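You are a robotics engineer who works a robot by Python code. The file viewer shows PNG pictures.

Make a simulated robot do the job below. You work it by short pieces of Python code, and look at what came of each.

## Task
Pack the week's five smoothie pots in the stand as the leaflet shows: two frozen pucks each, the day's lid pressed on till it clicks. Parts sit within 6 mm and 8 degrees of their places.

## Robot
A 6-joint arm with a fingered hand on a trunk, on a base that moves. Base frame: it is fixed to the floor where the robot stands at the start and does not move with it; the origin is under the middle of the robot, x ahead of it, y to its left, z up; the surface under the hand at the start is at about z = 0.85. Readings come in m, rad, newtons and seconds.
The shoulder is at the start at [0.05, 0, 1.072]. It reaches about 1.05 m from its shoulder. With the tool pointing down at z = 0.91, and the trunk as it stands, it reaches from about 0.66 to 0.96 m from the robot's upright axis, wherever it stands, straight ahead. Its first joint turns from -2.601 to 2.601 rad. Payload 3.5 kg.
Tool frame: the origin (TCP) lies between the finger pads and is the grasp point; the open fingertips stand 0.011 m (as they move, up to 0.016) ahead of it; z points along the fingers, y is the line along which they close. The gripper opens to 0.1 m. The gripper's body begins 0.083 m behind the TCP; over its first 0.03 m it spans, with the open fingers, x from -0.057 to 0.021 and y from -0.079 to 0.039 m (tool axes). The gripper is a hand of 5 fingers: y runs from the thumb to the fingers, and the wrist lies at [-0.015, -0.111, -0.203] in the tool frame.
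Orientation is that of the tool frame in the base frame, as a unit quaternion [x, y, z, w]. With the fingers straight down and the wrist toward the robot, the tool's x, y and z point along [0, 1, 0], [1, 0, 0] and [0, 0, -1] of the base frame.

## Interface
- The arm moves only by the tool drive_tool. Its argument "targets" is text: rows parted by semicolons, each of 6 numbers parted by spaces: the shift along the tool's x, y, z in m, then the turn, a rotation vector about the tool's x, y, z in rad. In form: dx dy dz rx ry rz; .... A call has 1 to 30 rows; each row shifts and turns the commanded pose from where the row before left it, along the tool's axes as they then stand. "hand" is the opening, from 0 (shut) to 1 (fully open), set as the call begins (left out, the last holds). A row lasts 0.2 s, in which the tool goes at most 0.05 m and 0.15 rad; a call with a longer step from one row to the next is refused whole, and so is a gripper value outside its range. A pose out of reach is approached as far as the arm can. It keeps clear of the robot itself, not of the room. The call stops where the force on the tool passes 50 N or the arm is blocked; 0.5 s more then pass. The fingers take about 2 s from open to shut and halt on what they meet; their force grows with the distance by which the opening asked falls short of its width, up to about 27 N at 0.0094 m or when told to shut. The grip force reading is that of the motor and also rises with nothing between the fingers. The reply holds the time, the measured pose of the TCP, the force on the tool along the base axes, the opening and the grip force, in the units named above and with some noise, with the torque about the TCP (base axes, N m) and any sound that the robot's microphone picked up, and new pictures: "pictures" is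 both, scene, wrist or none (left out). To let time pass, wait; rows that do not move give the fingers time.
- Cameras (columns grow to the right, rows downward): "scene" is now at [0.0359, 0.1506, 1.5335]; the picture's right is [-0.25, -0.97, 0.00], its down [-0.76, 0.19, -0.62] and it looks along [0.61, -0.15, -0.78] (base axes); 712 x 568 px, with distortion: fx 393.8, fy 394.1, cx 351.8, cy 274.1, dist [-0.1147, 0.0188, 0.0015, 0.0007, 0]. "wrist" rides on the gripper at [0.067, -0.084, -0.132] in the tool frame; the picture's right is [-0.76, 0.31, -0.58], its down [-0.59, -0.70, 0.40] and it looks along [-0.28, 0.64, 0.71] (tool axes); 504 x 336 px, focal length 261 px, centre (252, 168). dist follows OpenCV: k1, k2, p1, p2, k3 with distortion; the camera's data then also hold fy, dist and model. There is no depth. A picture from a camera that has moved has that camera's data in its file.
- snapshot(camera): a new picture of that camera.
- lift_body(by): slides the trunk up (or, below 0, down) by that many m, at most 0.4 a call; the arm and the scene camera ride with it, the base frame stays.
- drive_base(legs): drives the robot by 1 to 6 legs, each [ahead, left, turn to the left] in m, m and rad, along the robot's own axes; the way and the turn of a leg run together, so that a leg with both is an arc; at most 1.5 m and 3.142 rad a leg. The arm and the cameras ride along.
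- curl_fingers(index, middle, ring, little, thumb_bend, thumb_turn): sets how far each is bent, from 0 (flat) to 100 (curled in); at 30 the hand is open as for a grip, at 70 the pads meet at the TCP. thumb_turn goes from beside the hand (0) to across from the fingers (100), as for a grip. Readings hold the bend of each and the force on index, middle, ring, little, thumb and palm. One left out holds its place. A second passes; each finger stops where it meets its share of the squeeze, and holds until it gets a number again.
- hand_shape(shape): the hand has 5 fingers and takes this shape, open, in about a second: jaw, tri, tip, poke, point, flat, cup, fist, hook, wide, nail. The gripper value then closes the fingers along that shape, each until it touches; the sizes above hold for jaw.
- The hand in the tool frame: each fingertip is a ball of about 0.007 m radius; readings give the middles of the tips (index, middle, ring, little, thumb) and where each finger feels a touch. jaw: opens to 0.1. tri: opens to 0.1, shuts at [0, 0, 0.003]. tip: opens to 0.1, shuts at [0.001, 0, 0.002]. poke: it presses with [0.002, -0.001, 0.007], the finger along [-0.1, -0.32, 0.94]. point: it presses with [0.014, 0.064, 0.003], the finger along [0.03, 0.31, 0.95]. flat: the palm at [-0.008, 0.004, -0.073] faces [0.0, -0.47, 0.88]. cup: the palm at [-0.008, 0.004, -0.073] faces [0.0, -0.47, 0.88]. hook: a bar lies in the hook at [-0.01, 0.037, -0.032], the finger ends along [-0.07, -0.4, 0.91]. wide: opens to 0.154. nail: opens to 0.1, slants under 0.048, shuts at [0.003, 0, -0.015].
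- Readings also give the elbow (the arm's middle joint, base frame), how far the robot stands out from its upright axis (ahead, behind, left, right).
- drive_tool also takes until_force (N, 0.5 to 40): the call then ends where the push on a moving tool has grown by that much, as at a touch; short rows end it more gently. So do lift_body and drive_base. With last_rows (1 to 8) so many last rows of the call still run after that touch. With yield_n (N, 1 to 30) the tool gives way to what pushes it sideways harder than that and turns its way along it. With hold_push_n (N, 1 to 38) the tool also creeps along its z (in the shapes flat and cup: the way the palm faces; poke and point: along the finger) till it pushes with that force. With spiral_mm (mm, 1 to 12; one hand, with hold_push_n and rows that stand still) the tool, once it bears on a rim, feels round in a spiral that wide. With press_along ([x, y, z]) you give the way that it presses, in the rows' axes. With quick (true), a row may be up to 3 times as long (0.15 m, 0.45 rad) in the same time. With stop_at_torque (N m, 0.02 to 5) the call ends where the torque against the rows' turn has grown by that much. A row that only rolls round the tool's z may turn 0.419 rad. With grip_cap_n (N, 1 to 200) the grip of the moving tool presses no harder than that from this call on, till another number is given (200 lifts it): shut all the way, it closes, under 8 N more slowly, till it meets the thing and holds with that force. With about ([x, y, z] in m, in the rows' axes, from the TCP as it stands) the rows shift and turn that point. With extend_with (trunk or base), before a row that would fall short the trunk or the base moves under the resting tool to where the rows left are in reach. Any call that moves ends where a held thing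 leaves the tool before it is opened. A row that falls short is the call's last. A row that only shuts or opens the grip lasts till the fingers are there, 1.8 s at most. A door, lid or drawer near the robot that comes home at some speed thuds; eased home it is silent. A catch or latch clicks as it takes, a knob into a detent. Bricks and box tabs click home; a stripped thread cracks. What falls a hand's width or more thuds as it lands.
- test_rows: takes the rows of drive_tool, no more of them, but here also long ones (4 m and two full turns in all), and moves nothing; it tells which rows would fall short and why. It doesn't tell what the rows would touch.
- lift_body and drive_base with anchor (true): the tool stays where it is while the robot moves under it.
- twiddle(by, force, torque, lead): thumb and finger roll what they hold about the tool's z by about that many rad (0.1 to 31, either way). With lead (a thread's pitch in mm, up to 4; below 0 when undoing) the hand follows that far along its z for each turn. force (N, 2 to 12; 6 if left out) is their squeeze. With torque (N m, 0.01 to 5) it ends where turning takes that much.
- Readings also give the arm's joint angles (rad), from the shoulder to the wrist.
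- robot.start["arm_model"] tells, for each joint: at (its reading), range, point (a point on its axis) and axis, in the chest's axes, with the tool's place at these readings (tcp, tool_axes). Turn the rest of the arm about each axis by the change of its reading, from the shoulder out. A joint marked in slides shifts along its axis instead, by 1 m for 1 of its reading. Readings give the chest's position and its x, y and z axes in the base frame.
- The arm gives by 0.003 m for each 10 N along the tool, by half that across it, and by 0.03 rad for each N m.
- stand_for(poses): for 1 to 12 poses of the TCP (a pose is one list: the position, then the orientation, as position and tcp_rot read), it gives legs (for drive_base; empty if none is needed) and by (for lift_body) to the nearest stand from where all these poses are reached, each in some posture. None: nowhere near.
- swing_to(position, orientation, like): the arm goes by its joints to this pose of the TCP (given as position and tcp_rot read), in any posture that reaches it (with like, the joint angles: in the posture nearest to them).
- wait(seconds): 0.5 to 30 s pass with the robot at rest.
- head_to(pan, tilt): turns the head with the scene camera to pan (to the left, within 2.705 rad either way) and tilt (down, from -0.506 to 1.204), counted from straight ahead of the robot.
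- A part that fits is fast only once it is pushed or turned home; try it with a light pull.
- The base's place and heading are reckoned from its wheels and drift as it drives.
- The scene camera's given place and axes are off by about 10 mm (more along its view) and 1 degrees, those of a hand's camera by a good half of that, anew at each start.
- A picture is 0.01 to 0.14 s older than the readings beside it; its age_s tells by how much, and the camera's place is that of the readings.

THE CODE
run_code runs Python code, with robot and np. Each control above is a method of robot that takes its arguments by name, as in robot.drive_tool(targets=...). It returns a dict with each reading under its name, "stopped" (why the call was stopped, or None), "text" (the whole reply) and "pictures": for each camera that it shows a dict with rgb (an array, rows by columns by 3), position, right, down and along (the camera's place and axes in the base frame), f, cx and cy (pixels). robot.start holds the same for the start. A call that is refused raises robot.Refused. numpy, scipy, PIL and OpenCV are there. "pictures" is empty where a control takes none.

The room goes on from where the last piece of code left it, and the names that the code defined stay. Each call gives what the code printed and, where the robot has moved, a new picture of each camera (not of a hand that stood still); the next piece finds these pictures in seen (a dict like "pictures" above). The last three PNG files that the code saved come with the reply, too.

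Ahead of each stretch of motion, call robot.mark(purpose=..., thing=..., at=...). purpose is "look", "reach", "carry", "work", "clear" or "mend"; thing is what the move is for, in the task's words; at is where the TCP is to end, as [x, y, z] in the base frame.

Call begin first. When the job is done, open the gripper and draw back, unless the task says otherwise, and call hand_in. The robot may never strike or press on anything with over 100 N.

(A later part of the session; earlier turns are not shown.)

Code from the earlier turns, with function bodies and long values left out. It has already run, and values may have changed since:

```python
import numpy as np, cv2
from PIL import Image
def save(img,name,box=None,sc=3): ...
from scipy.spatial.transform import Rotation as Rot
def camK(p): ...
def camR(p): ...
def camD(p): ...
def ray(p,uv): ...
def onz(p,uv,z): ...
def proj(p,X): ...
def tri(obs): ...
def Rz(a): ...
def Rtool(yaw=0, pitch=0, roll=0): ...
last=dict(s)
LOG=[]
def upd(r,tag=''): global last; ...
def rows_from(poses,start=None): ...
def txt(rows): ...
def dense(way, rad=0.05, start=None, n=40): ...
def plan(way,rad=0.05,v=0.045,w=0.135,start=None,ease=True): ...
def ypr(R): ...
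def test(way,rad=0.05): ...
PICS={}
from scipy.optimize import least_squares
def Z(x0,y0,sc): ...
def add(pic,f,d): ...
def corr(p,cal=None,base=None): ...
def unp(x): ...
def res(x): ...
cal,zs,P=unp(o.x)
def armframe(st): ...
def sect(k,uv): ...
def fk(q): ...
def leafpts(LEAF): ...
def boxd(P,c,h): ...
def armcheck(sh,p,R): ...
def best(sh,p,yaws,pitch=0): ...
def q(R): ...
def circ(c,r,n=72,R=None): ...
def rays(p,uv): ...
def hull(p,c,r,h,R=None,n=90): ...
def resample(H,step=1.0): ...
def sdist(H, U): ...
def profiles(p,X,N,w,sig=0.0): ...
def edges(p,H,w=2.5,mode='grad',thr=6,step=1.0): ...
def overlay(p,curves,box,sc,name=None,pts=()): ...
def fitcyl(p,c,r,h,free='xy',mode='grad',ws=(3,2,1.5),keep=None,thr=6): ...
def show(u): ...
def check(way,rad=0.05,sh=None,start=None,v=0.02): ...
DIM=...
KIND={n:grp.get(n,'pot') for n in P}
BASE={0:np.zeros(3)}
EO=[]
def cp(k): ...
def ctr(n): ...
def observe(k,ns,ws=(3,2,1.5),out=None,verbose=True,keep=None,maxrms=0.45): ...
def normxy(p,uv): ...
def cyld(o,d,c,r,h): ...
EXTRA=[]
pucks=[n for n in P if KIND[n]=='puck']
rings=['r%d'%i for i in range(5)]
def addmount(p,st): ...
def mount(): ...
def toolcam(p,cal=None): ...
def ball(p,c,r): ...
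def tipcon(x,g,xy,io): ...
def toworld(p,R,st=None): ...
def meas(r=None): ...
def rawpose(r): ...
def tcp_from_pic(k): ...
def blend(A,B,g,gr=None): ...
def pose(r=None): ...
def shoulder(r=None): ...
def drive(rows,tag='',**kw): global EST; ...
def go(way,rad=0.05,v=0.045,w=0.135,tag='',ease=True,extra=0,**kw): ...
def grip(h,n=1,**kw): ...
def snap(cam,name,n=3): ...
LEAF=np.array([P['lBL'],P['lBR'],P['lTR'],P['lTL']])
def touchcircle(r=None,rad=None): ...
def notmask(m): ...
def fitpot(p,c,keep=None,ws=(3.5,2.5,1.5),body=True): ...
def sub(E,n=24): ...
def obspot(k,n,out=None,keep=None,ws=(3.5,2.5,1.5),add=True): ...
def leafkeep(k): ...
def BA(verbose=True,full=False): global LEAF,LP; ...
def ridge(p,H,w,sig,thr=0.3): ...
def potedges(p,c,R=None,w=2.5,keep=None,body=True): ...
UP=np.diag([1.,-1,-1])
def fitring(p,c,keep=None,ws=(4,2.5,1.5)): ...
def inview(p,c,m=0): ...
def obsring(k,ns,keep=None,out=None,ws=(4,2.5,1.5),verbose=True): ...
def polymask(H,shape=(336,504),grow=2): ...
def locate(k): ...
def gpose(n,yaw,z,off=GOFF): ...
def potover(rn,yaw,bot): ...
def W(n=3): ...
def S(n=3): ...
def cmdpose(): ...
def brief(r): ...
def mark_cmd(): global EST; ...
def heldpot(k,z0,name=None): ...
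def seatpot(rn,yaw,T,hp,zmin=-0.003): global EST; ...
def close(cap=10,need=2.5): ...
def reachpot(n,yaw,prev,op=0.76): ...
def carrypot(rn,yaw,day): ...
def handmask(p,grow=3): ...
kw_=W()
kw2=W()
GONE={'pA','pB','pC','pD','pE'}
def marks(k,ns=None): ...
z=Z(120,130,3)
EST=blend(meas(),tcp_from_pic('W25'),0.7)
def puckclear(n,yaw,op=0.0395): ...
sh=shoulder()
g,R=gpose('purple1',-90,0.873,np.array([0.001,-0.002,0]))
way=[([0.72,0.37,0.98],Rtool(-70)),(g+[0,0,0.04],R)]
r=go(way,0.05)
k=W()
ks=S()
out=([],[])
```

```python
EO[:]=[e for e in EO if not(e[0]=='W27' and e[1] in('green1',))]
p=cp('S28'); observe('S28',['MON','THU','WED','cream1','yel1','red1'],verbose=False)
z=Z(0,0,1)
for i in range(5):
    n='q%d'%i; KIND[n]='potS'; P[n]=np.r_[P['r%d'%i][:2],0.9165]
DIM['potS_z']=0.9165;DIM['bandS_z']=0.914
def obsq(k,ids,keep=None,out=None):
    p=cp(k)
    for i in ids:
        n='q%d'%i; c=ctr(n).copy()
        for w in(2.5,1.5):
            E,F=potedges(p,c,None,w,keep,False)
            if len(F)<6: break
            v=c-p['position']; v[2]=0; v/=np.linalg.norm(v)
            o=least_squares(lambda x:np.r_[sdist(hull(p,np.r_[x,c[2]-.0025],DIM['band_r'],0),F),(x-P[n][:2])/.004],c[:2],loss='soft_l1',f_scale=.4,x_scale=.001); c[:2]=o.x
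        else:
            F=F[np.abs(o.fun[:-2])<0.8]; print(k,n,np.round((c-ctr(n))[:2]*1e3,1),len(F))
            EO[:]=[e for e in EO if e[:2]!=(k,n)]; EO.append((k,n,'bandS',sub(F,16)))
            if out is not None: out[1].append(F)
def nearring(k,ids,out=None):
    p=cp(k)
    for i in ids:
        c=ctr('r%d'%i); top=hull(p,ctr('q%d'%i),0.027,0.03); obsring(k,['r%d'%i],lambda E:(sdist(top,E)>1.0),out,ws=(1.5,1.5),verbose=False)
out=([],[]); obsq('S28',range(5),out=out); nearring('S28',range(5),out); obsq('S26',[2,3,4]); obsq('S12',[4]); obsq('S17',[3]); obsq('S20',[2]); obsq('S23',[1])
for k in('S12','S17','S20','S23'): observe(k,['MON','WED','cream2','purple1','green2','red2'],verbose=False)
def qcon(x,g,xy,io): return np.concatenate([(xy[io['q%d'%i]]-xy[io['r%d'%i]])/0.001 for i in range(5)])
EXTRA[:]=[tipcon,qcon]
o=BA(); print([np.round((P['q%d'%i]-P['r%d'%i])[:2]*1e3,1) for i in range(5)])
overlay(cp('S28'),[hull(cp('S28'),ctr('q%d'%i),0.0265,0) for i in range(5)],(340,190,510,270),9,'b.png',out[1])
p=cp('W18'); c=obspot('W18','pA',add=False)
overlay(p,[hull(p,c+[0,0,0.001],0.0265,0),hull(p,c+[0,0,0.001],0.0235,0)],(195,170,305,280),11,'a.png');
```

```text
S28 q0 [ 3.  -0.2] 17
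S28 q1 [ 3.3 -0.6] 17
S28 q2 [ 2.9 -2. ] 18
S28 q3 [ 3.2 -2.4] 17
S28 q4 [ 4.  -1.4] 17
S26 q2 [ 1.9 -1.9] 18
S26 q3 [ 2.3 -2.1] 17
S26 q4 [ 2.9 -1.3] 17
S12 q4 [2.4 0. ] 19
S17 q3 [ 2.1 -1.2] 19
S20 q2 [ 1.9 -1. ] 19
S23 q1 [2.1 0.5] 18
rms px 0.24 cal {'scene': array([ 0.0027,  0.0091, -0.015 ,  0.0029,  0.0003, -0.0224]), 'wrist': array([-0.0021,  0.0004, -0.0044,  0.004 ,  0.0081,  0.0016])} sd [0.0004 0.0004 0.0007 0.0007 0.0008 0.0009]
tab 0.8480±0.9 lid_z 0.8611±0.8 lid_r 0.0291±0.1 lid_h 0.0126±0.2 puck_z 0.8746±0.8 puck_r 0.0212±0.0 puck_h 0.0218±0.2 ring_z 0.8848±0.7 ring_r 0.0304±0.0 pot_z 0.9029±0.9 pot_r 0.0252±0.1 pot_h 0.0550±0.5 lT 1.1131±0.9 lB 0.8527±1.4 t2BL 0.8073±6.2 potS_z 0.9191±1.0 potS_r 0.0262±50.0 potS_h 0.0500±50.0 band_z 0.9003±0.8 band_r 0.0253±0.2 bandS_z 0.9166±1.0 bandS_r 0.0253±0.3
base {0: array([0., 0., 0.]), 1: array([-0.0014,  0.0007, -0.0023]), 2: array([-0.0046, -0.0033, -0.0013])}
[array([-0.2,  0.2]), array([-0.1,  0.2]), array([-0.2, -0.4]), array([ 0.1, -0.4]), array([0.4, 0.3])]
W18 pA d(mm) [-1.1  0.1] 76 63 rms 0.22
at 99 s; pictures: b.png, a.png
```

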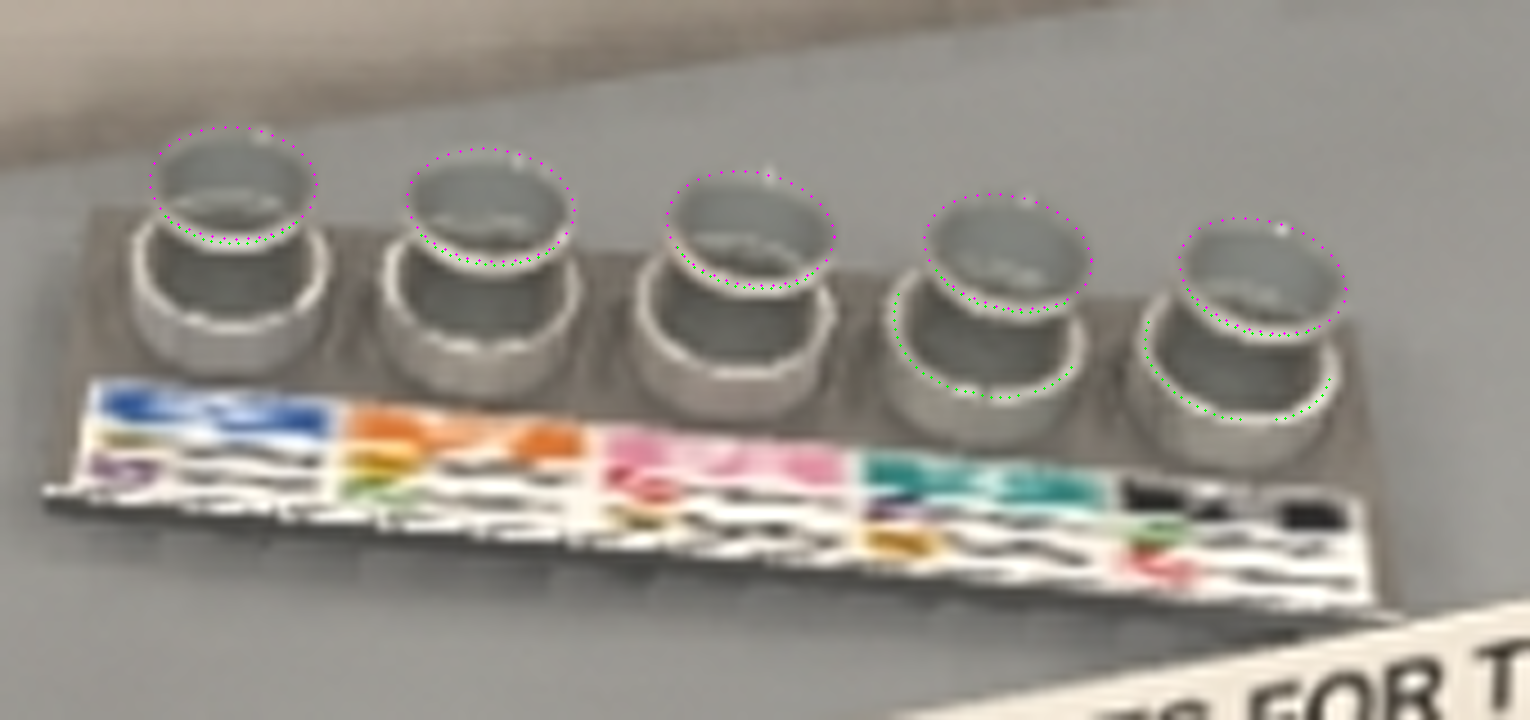

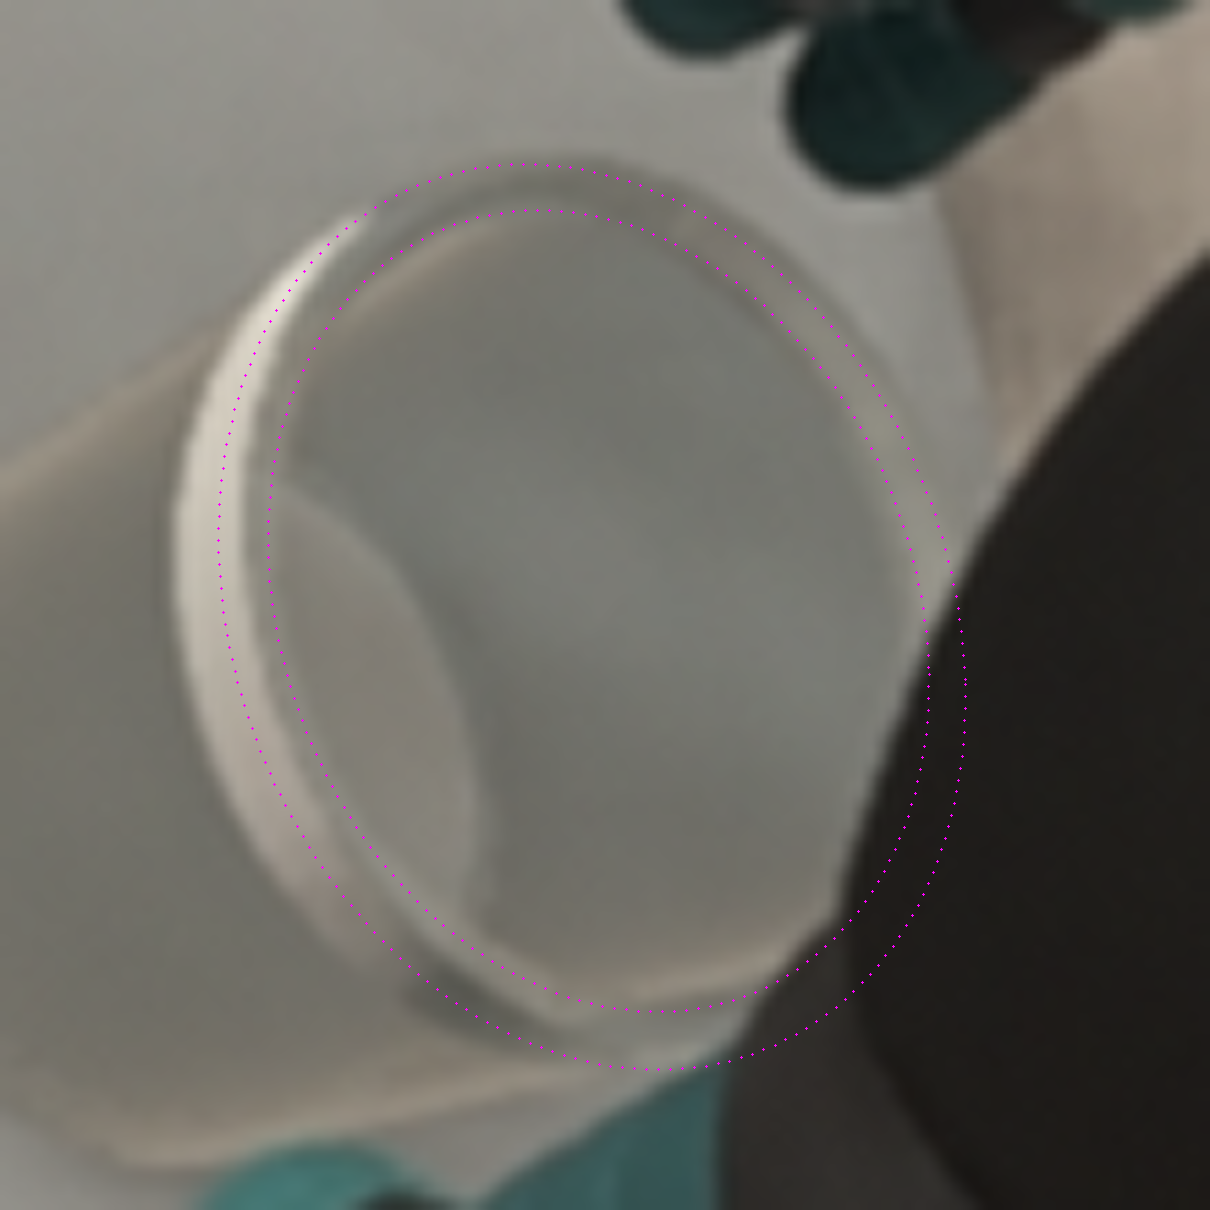

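```python
RIM=0.9205
EST=blend(EST,tcp_from_pic('W27'),0.7); print(EST[0],cmdpose()); mark_cmd()
POFF=np.array([0.0005,-0.002,0])
def heldcyl(k,kind,z0,ws=(5,3,2,1.5),x0=None,tilt=0.03,zs=0.0007):
    p=toolcam(PICS[k]); st=PICS[k]['state']; ft=np.array(st['fingertips']); r_,h_=DIM[kind+'_r'],DIM[kind+'_h']
    tc=np.array([0.0005,((ft[0,1]+ft[1,1])/2+ft[4,1])/2+0.0008])
    im=p['rgb'].astype(int); R_,G_,B_=im[...,0],im[...,1],im[...,2]
    m=polymask(np.array([[318,125],[335,103],[365,106],[504,150],[504,336],[420,336],[375,258],[300,310],[268,270],[276,220],[305,185],[335,172]]),grow=2)
    m|=polymask(np.vstack([ball(p,ft[4],0.0095)]),grow=2); u=proj(p,ft[4])[0]
    m|=polymask(np.array([u+[0,-14],[275,250],[290,312],u+[5,32]]),grow=2)
    for j in(0,1): m|=polymask(ball(p,ft[j]+[0,0.002,-0.003],0.008),grow=0)&False
    keep=notmask(m)
    x=np.r_[tc if x0 is None else x0,z0,0,0]; RR=lambda x:Rot.from_rotvec([x[3],x[4],0]).as_matrix()@UP
    for w in ws:
        E=edges(p,hull(p,x[:3],r_,h_,RR(x)),w,'grad',5); E=E[keep(E)]
        def f(x):
            rob=lambda r:r/np.sqrt(1+r*r)
            return np.r_[rob(sdist(hull(p,x[:3],r_,h_,RR(x)),E)/.6)*.4,(x[:2]-tc)/[.003,.001],(x[2]-z0)/zs,x[3:]/tilt]
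        o=least_squares(f,x,x_scale=[.001]*3+[.02]*2); x=o.x
    R=RR(x); bot=x[:3]-R[:,2]*h_; H=hull(p,x[:3],r_,h_,R); d=sdist(H,E)
    print('held',kind,'top',np.round(x[:3]*1e3,1),'bottom',np.round(bot*1e3,1),'tilt',np.round(np.degrees(x[3:]),1),'tips',np.round(tc*1e3,1),'n',(np.abs(d)<.8).sum(),len(E),'rms %.2f'%(np.median(np.abs(d))*1.48))
    return x[:3],R,bot,H,E
def puckintool(k,n):
    p=cp(k); T=tcp_from_pic(k); u=fitcyl(p,ctr(n),DIM['puck_r'],DIM['puck_h'],'xy','grad',(4,2.5,1.5),notmask(handmask(p)&polymask(np.array([[200,250],[265,250],[280,200],[330,160],[504,160],[504,336],[200,336]]))))
    t=T[1].T@(np.array([u['x'],u['y'],u['z']])-T[0]); print(n,'in tool',np.round(t*1e3,1),'rms %.2f'%u['rms']); return t,u
def carrypuck(n,i,yaw,label):
    R=Rtool(yaw); tgt=np.r_[P['q%d'%i][:2],RIM+0.009]-R@np.array([0.0005,-0.002,0.0213]); p0=EST[0]
    via=np.array([max(0.78,p0[0]+0.02),0.23+0.0*p0[1],0.985]); way=[(np.r_[p0[:2],0.94],EST[1]),(via,blend((p0,EST[1]),(p0,R),0.6)[1]),(tgt+[-0.004,0.004,0.028],R),(tgt,R)]
    rad=[0.035,0.08,0.02]; check(way+[(tgt-[0,0,0.018],R)],rad+[0.002])
    robot.mark(purpose='carry',thing=label,at=(tgt-[0,0,0.018]).tolist())
    r=go(way,rad,v=0.045); GONE.add(n); return r
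g,R=gpose('purple1',-103,0.8742,POFF)
robot.mark(purpose='reach',thing='the first frozen puck (blueberry)',at=g.tolist())
r=go([(g+[0,0,0.02],R),(g,R)],0.015,v=0.02,hand=0.6)
k=W(); t,u=puckintool(k,'purple1')
r=close(8); k2=W(); hp=heldcyl(k2,'puck',t[2])
Image.fromarray(np.hstack([overlay(cp(k),[u['H']],(180,150,310,310),6,None,[u['E']]),overlay(cp(k2),[hp[3]],(180,150,310,310),6,None,[hp[4]])])).save('a.png')
```

```text
[0.6609 0.405  0.9146] [0.6607 0.403  0.9131]
t 99.8 EST [0.6603 0.4033 0.8739] [-103.     0.1   -0. ] F [0.2, 0.8, -0.5] w 0.0597 gF 0.1 ff [0.0, 0.0, 0.0, 0.0, 0.1, 0.0] cz 1.2103  {'err': ([-3.0, 0.6, -1.0], [-0.21, 0.14, -0.04])}
purple1 in tool [ 2.3 -2.2 -1.5] rms 0.28
t 102.3 EST [0.6598 0.4034 0.8737] [-103.     0.1   -0.1] F [-0.3, -0.2, 0.8] w 0.0288 gF 5.5 ff [4.8, 2.4, 0.1, 0.0, 6.9, 0.1] cz 1.2103  {'mean force': [-0.06, -0.16, 0.13], 'err': ([-1.7, 0.4, -0.7], [-0.01, 0.07, -0.03])}
   tips [0.0093, 0.0158, 0.0038] [-0.0071, 0.0151, 0.0038] [0.0001, -0.0344, 0.0044]
held puck top [ 2.3 -8.4 -1.2] bottom [ 2.5 -8.5 20.6] tilt [0.1 0.5] tips [ 0.5 -8.7] n 97 110 rms 0.27
at 102 s; pictures: scene, wrist, a.png
```

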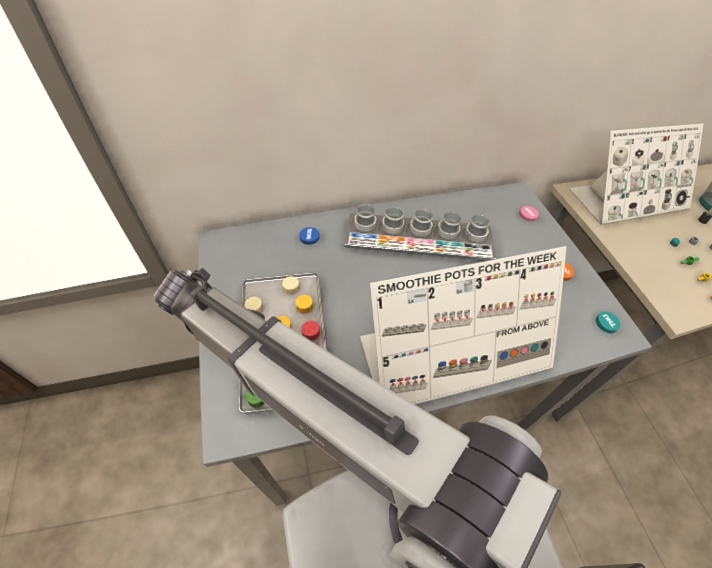

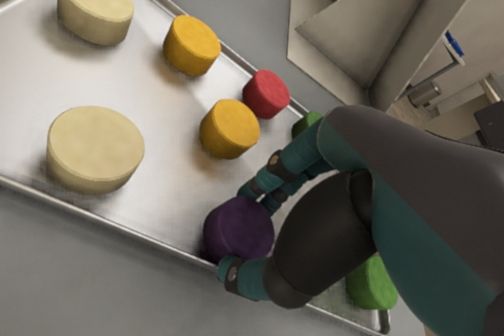

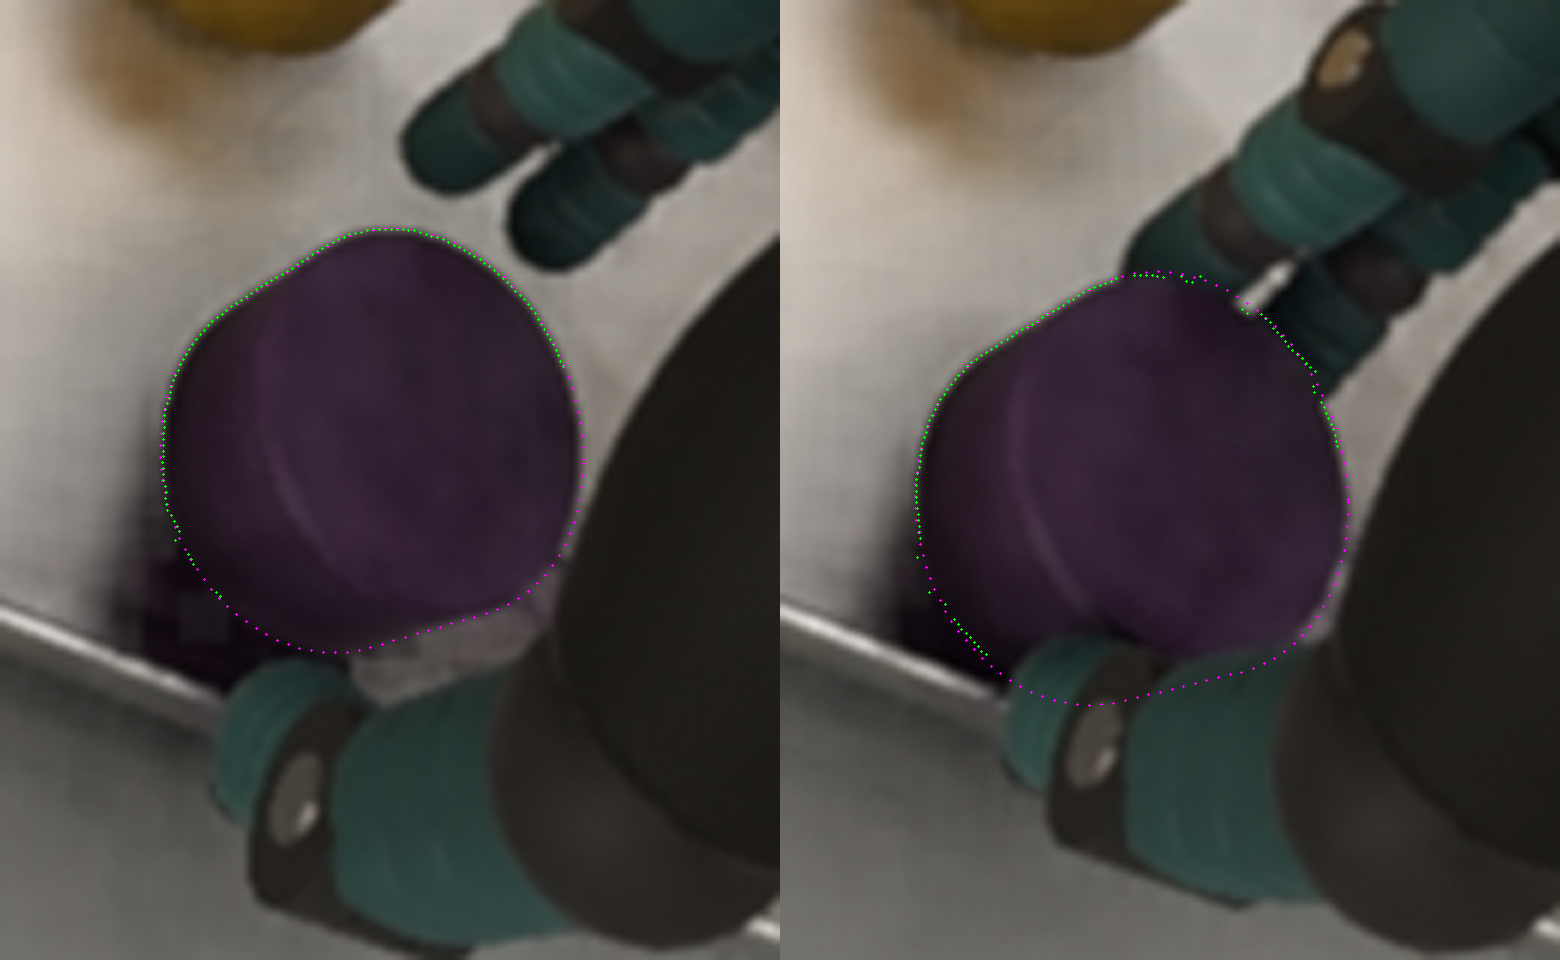

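```python
def carrypuck(n,i,yaw,label,hp):
    mark_cmd()
    R=Rtool(yaw); tgt=np.r_[P['q%d'%i][:2],RIM+0.009]-R@hp[2]; p0=EST[0]
    via=np.array([max(0.80,p0[0]+0.03),0.22,0.99]); way=[(np.r_[p0[:2],0.945],EST[1]),(via,blend((p0,EST[1]),(p0,R),0.6)[1]),(tgt+[-0.003,0.003,0.03],R),(tgt,R)]
    rad=[0.035,0.08,0.02]; check(way+[(tgt-[0,0,0.018],R)],rad+[0.002])
    robot.mark(purpose='carry',thing=label,at=(tgt-[0,0,0.018]).tolist())
    r=go(way,rad,v=0.045); GONE.add(n); return r
r=carrypuck('purple1',0,-100,'blueberry puck to the MON pot',hp); print(r['fingertips'])
k=W(); hp=heldcyl(k,'puck',-0.0012); ks=S()
p=cp(k)
overlay(p,marks(k,rings)+[hull(p,np.r_[P['q%d'%i][:2],RIM],0.026,0) for i in range(3)]+[hp[3]],(100,60,340,320),5,'a.png',[hp[4]]);
```

```text
clear arm 23 (end 23) hand 129 mm; ext 0.123..0.307; q6 max 1.95; el -0.19..-0.03
t 106.0 EST [0.979  0.0438 0.9506] [-100.    -0.1    0.1] F [0.3, -0.8, -0.6] w 0.0275 gF 8.5 ff [5.5, 2.7, 0.0, 0.0, 8.7, 0.1] cz 1.21  {'err': ([2.8, -2.3, 1.6], [0.09, -0.24, -0.06])}
[[0.0089, 0.0145, 0.0037], [-0.0086, 0.0138, 0.0041], [-0.0228, -0.0201, -0.054], [-0.0312, -0.0167, -0.0632], [0.0005, -0.0344, 0.0026]]
held puck top [ 2.6 -9.  -1.2] bottom [ 2.6 -9.  20.7] tilt [-0.1  0.1] tips [ 0.5 -9.3] n 101 115 rms 0.39
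at 106 s; pictures: scene, wrist, a.png
```

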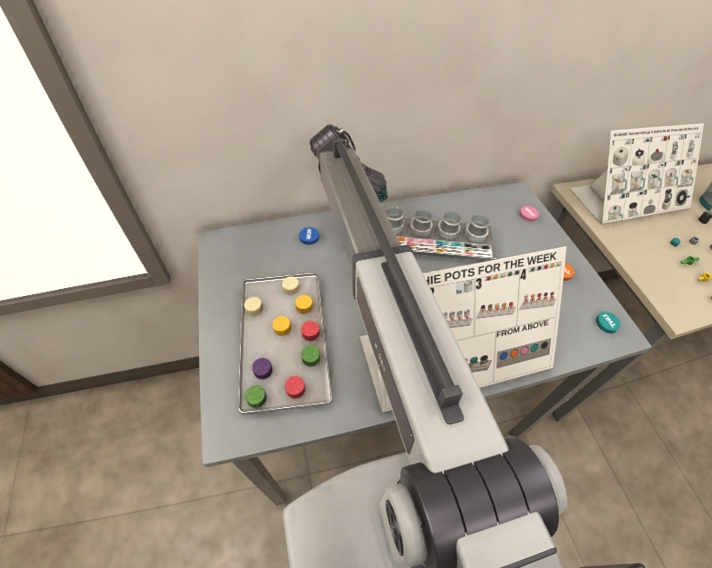

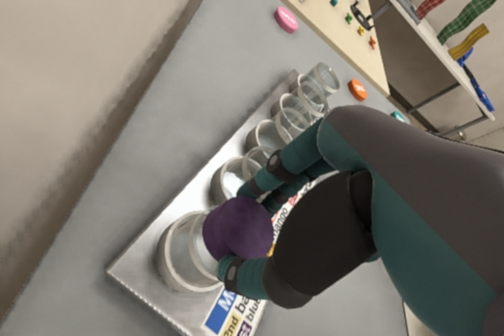

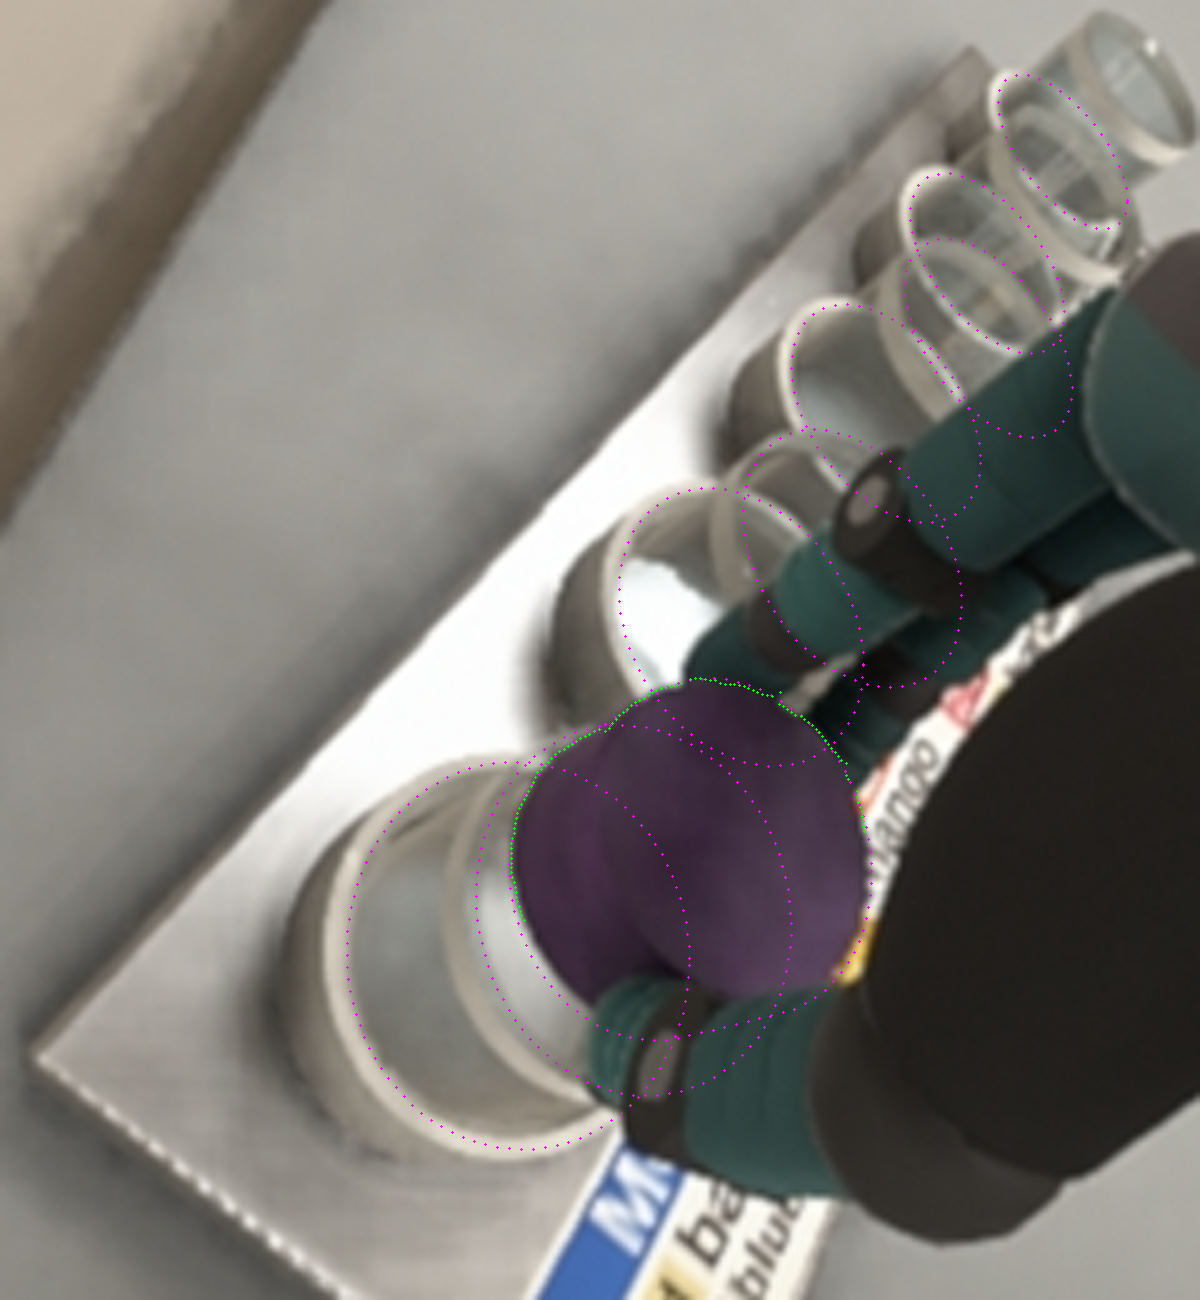

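```python
def standmask(k,extra=(),lids=()):
    p=cp(k); m=handmask(p)
    for H in extra: m|=polymask(H)
    return m
def obsstand(k,extra=(),out=None,verbose=False):
    p=cp(k); m=standmask(k,extra)
    for i in range(5):
        if inview(p,ctr('q%d'%i),60): m|=polymask(hull(p,np.r_[P['q%d'%i][:2],RIM+(0.004 if i in LIDON else 0)],0.029 if i in LIDON else 0.026,0.034),grow=2)
    obsring(k,rings,notmask(m),out,ws=(4,2.5,1.5),verbose=verbose)
    for n in('WED','TUE','THU','FRI','MON'):
        if n not in GONE and inview(p,ctr(n),-12):
            u=proj(p,ctr(n))[0].astype(int)
            if not m[max(u[1]-10,0):u[1]+10,max(u[0]-10,0):u[0]+10].any(): observe(k,[n],ws=(3,2,1.5),verbose=verbose,maxrms=0.3,out=out)
LIDON=set()
def fitband(k,i,extra=(),out=None):
    p=cp(k); keep=notmask(standmask(k,extra)); c=np.r_[P['q%d'%i][:2],RIM-0.003]; c0=c.copy()
    v=p['position']-c; L=np.linalg.norm(v); v[2]=0; sig=max(0.6,0.4*0.006*p['f']/L*np.linalg.norm(v)/L); v/=np.linalg.norm(v)
    for w in(3,2):
        F=ridge(p,hull(p,c,0.026,0),w,sig,1.0)
        if len(F):
            d=rays(p,F); X=p['position']+d*((c[2]-p['position'][2])/d[:,2])[:,None]-c; X/=np.linalg.norm(X,axis=1,keepdims=True); F=F[(X@v>0.35)&keep(F)]
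        if len(F)<10: print('band not seen'); return c0
        o=least_squares(lambda x:np.r_[sdist(hull(p,np.r_[x,c[2]],0.026,0),F)*.5,(x-c0[:2])/.001],c[:2],loss='soft_l1',f_scale=.3,x_scale=.001); c[:2]=o.x
    print('band q%d'%i,'off ring',np.round((c-P['r%d'%i])[:2]*1e3,1),'n',len(F),'rms %.2f'%(np.median(np.abs(o.fun))*3))
    if out is not None: out[1].append(F)
    return c
k='W31'; print(list(PICS)[-4:])
out=([],[]); obsstand(k,[hp[3]],out,True); T=locate(k); c=fitband(k,0,[hp[3]],out)
print(T[0],ypr(T[1]),cmdpose(),'puck-pot',(T[0]+T[1]@hp[2]-np.r_[c[:2],RIM])*1e3)
p=cp(k); overlay(p,[hull(p,np.r_[c[:2],RIM],0.026,0),hull(p,np.r_[c[:2],RIM-.006],0.026,0)],(140,140,300,310),7,'a.png',out[1]);
```

```text
['W29', 'W30', 'W31', 'S32']
W31 r0 d(mm) [2.1 0.3] 107 rms 0.16 
W31 r1 d(mm) [ 1.3 -2.8] 27 rms 0.85 SKIP
W31 r2 d(mm) [2.  1.1] 26 rms 0.09 
W31 r3 d(mm) [1.9 1.2] 16 rms 0.04 SKIP
W31 r4 d(mm) [0. 0.] 8 rms 9.00 SKIP
W31 WED d(mm) 1.3 2.5 n 59 rms 0.26 
W31 TUE d(mm) 2.5 1.6 n 64 rms 0.24 
locate W31 [-1.7 -0.2  0.7  0.1  0.4  0.9] n 4
band q0 off ring [-0.3  0.8] n 66 rms 0.41
[0.9804 0.0439 0.9505] [-99.9926  -0.2289   0.2302] [0.9784 0.0438 0.9501] puck-pot [ 2.6678 -0.7395  9.3537]
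at 106 s; pictures: scene, wrist, a.png
```

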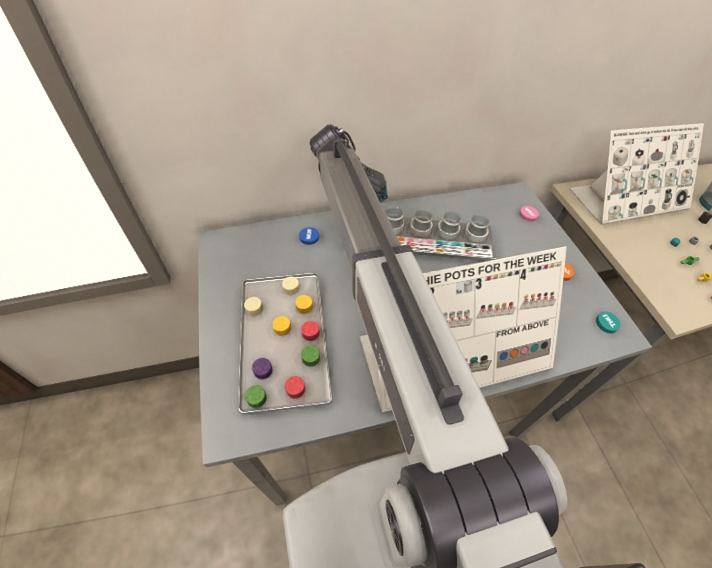

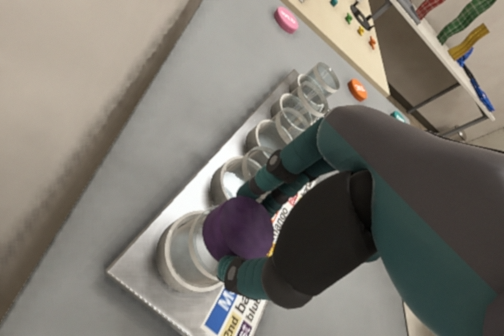

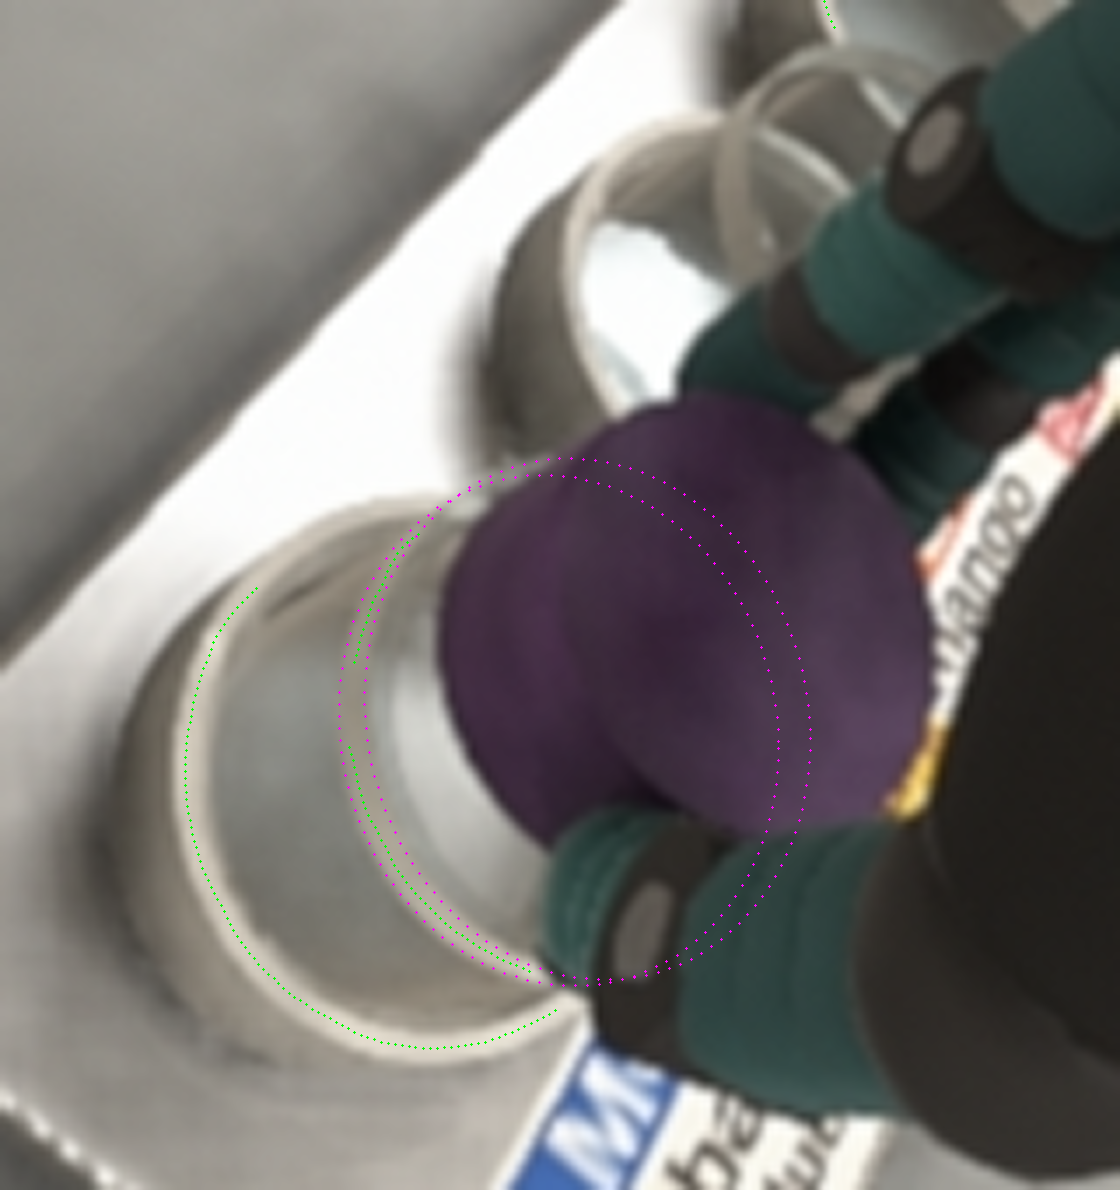

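```python
def lowerpuck(i,yaw,T,hp,c):
    global EST
    cm=cmdpose(); EST=blend(EST,T,0.9); EST=(np.r_[0.75*EST[0][:2]+0.25*cm[:2],0.5*EST[0][2]+0.5*cm[2]],EST[1]); R=Rtool(yaw)
    tgt=np.r_[(c[:2]+P['q%d'%i][:2])/2,0]-R@hp[2]; tgt[2]=RIM+0.0128
    way=[(tgt+[0,0,0.012],R),(tgt,R)]; check(way,0.002)
    r=go(way,0.002,v=0.005,ease=False,until_force=2.5)
    k=W(); h=heldcyl(k,'puck',hp[0][2]); out=([],[]); obsstand(k,[h[3]],out); T=locate(k); c=fitband(k,i,[h[3]],out); d=(T[0]+T[1]@h[2]-np.r_[c[:2],RIM])*1e3
    print('pic',T[0],'cmd',cmdpose(),'puck-pot',d); p=cp(k); overlay(p,[hull(p,np.r_[c[:2],RIM],0.026,0),h[3]],(150,150,300,300),6,'a.png',out[1]); return r,d
r,d=lowerpuck(0,-100,T,hp,c)
```

```text
clear arm 23 (end 23) hand 331 mm; ext 0.307..0.307; q6 max 1.61; el -0.09..-0.09
t 107.1 EST [0.9778 0.0442 0.9337] [-100.     0.1   -0.2] F [0.6, -0.1, 1.6] w 0.029 gF 8.3 ff [5.7, 7.1, 0.1, 0.0, 9.7, 0.1] cz 1.21  {'err': ([-0.4, -0.4, 1.3], [-0.19, 0.48, 0.06])}
held puck top [ 2.7 -7.8 -0.9] bottom [ 2.8 -7.9 20.9] tilt [0.1 0.3] tips [ 0.5 -7.6] n 91 111 rms 0.37
locate W33 [-0.7 -0.2  0.8  3.5 -0.7  0. ] n 3
band q0 off ring [-0.2  1.2] n 60 rms 0.52
pic [0.9764 0.0449 0.9348] cmd [0.9766 0.0447 0.9331] puck-pot [-1.7153 -1.3378 -6.6905]
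at 107 s; pictures: scene, wrist, a.png
```

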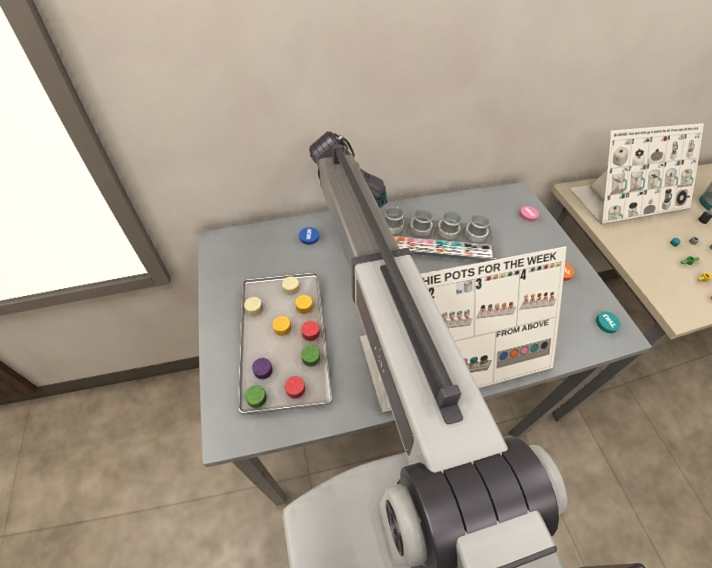

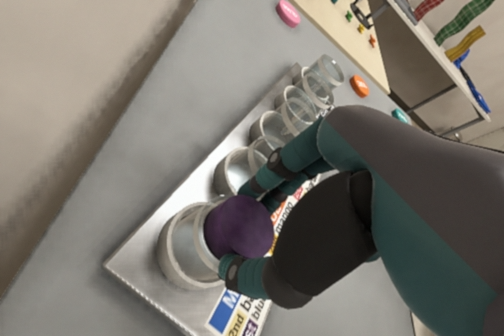

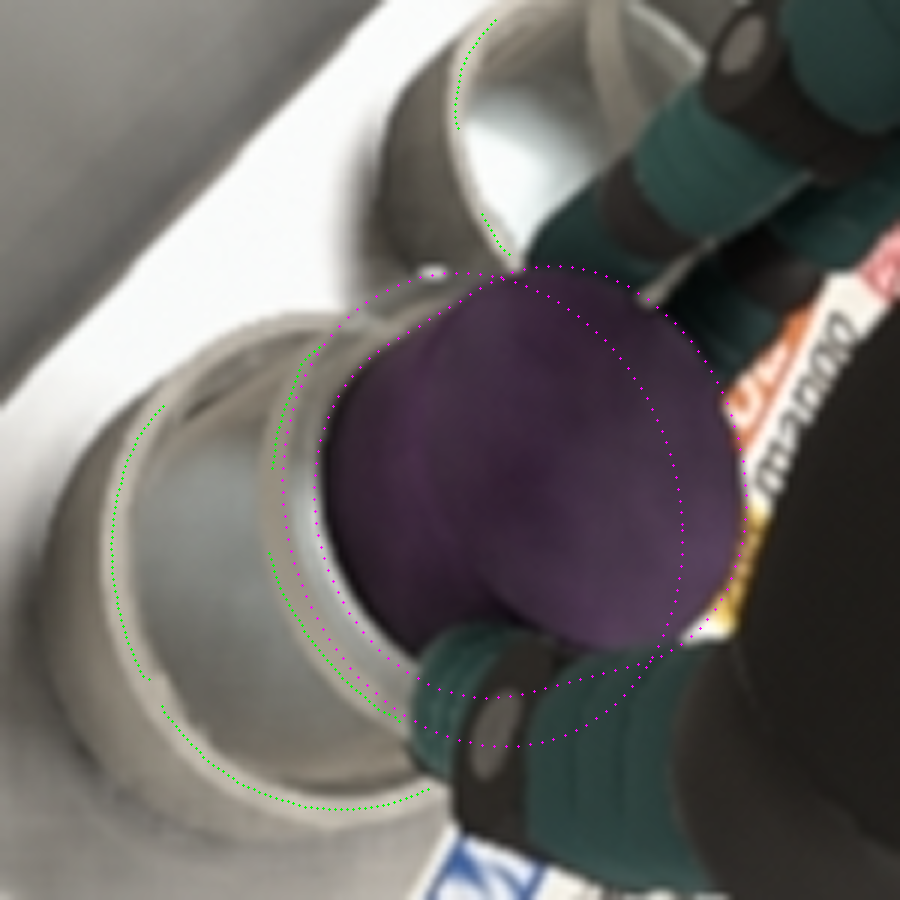

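```python
print(last['text'])
save(np.hstack([PICS['W30']['rgb'][180:290,185:290],PICS['W31']['rgb'][180:290,185:290],PICS['W33']['rgb'][180:290,185:290]]),'a.png',None,5)
print(LOG[-2][1]['touch'],LOG[-3][1]['touch'])
```

```text
time_s: 107.1
position: [0.982, 0.0485, 0.9346]
tcp_rot: [0.996, -0.086, -0.004, 0.002]
contact_force: [0.6, -0.1, 1.6]
ft_torque: [-0.04, 0.0, -0.06]
gripper_width: 0.029
gripper_force: 8.3
shape: tri
bend: [62.0, 64.0, 100.0, 100.0, 54.0, 100.0]
finger forces: [5.7, 7.1, 0.1, 0.0, 9.7, 0.1]
fingertips: [[0.0086, 0.0165, 0.0036], [-0.0083, 0.0155, 0.0045], [-0.0228, -0.0201, -0.054], [-0.0312, -0.0167, -0.0632], [-0.0001, -0.0329, 0.0029]]
touch: [[0.0073, 0.0121, 0.0041], [-0.0056, 0.0124, 0.0056], -, -, [-0.0001, -0.0281, 0.0026]]
joint angles: [-0.017, 1.477, 0.0, 0.307, -0.637, -1.616, 1.777]
elbow: [0.8882, 0.159, 1.1498]
joints allow a turn about the tool's z of: [0.175, -3.142]
trunk travel left (down, up): [-0.706, 0.004]
robot x, y, heading: [0.156, 0.1469, -0.0]
stands out: [0.932, 0.329, 0.31, 0.31]
chest position: [0.1524, 0.1472, 1.21]
chest axes: [[1.0, 0.001, 0.0002], [-0.001, 1.0, -0.0006], [-0.0002, 0.0006, 1.0]]
head pan, tilt: [-0.248, 0.897]
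[[0.0081, 0.0115, 0.0047], [-0.0069, 0.0094, 0.0045], None, None, [-0.0005, -0.0292, 0.0028]] [[0.0077, 0.0117, 0.0044], [-0.0063, 0.0102, 0.0039], None, None, [0.0007, -0.0295, 0.0031]]
at 107 s; pictures: a.png
```

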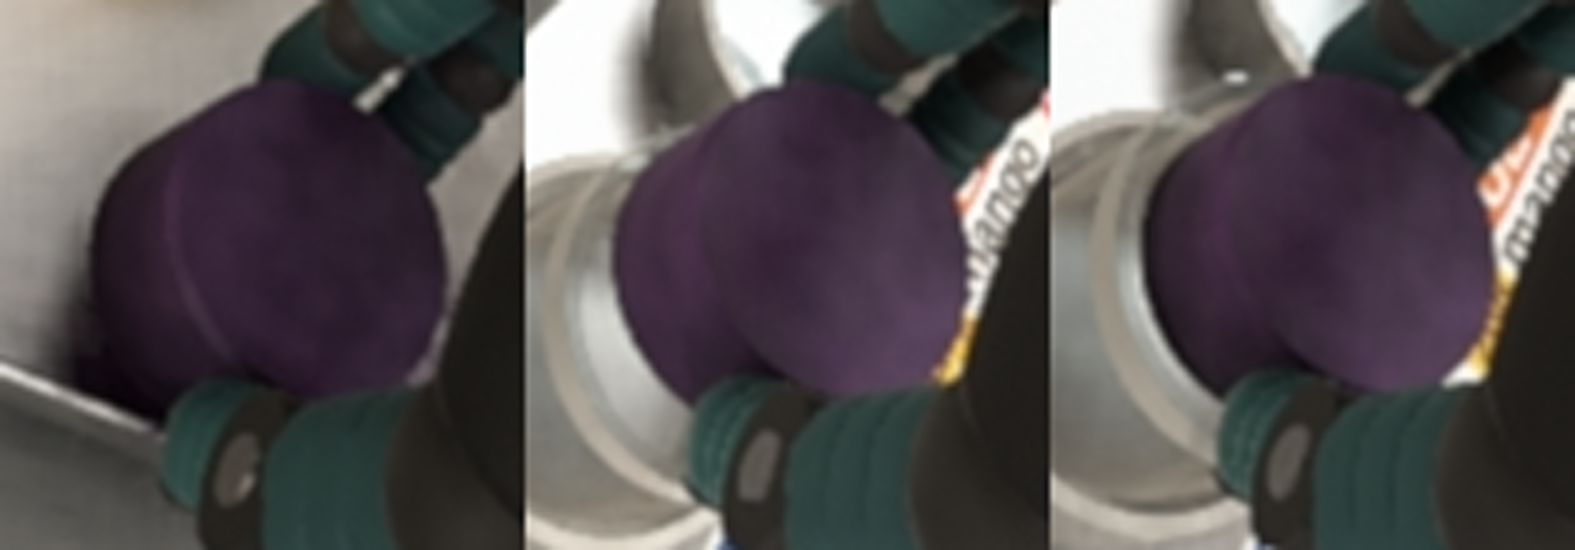

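```python
robot.mark(purpose='clear',thing='blueberry puck in the MON pot',at=(EST[0]+[0,0,0.03]).tolist())
r=drive([[0,0,-0.0015,0,0,0],[0]*6,[0]*6,[0]*6],hand=0.6); brief(r); print(r['fingertips'])
k=W(); p=cp(k)
overlay(p,[hull(p,np.r_[P['q0'][:2],0.8655+0.0218],0.0212,0.0218)],(140,150,310,310),7,'a.png');
```

```text
t 108.4 EST [0.9774 0.0443 0.9351] [-100.     0.2   -0.3] F [1.0, -0.3, -0.2] w 0.0668 gF 0.1 ff [0.0, 0.0, 0.0, 0.0, 0.0, 0.0] cz 1.21  {'mean force': [-0.13, 0.19, 0.15], 'err': ([-1.2, 0.1, -0.3], [-0.11, 0.29, 0.03])}
[[0.0089, 0.0354, 0.0038], [-0.0077, 0.0347, 0.0031], [-0.0226, -0.0184, -0.0472], [-0.034, -0.0175, -0.0552], [0.0004, -0.0441, 0.003]]
at 109 s; pictures: scene, wrist, a.png
```

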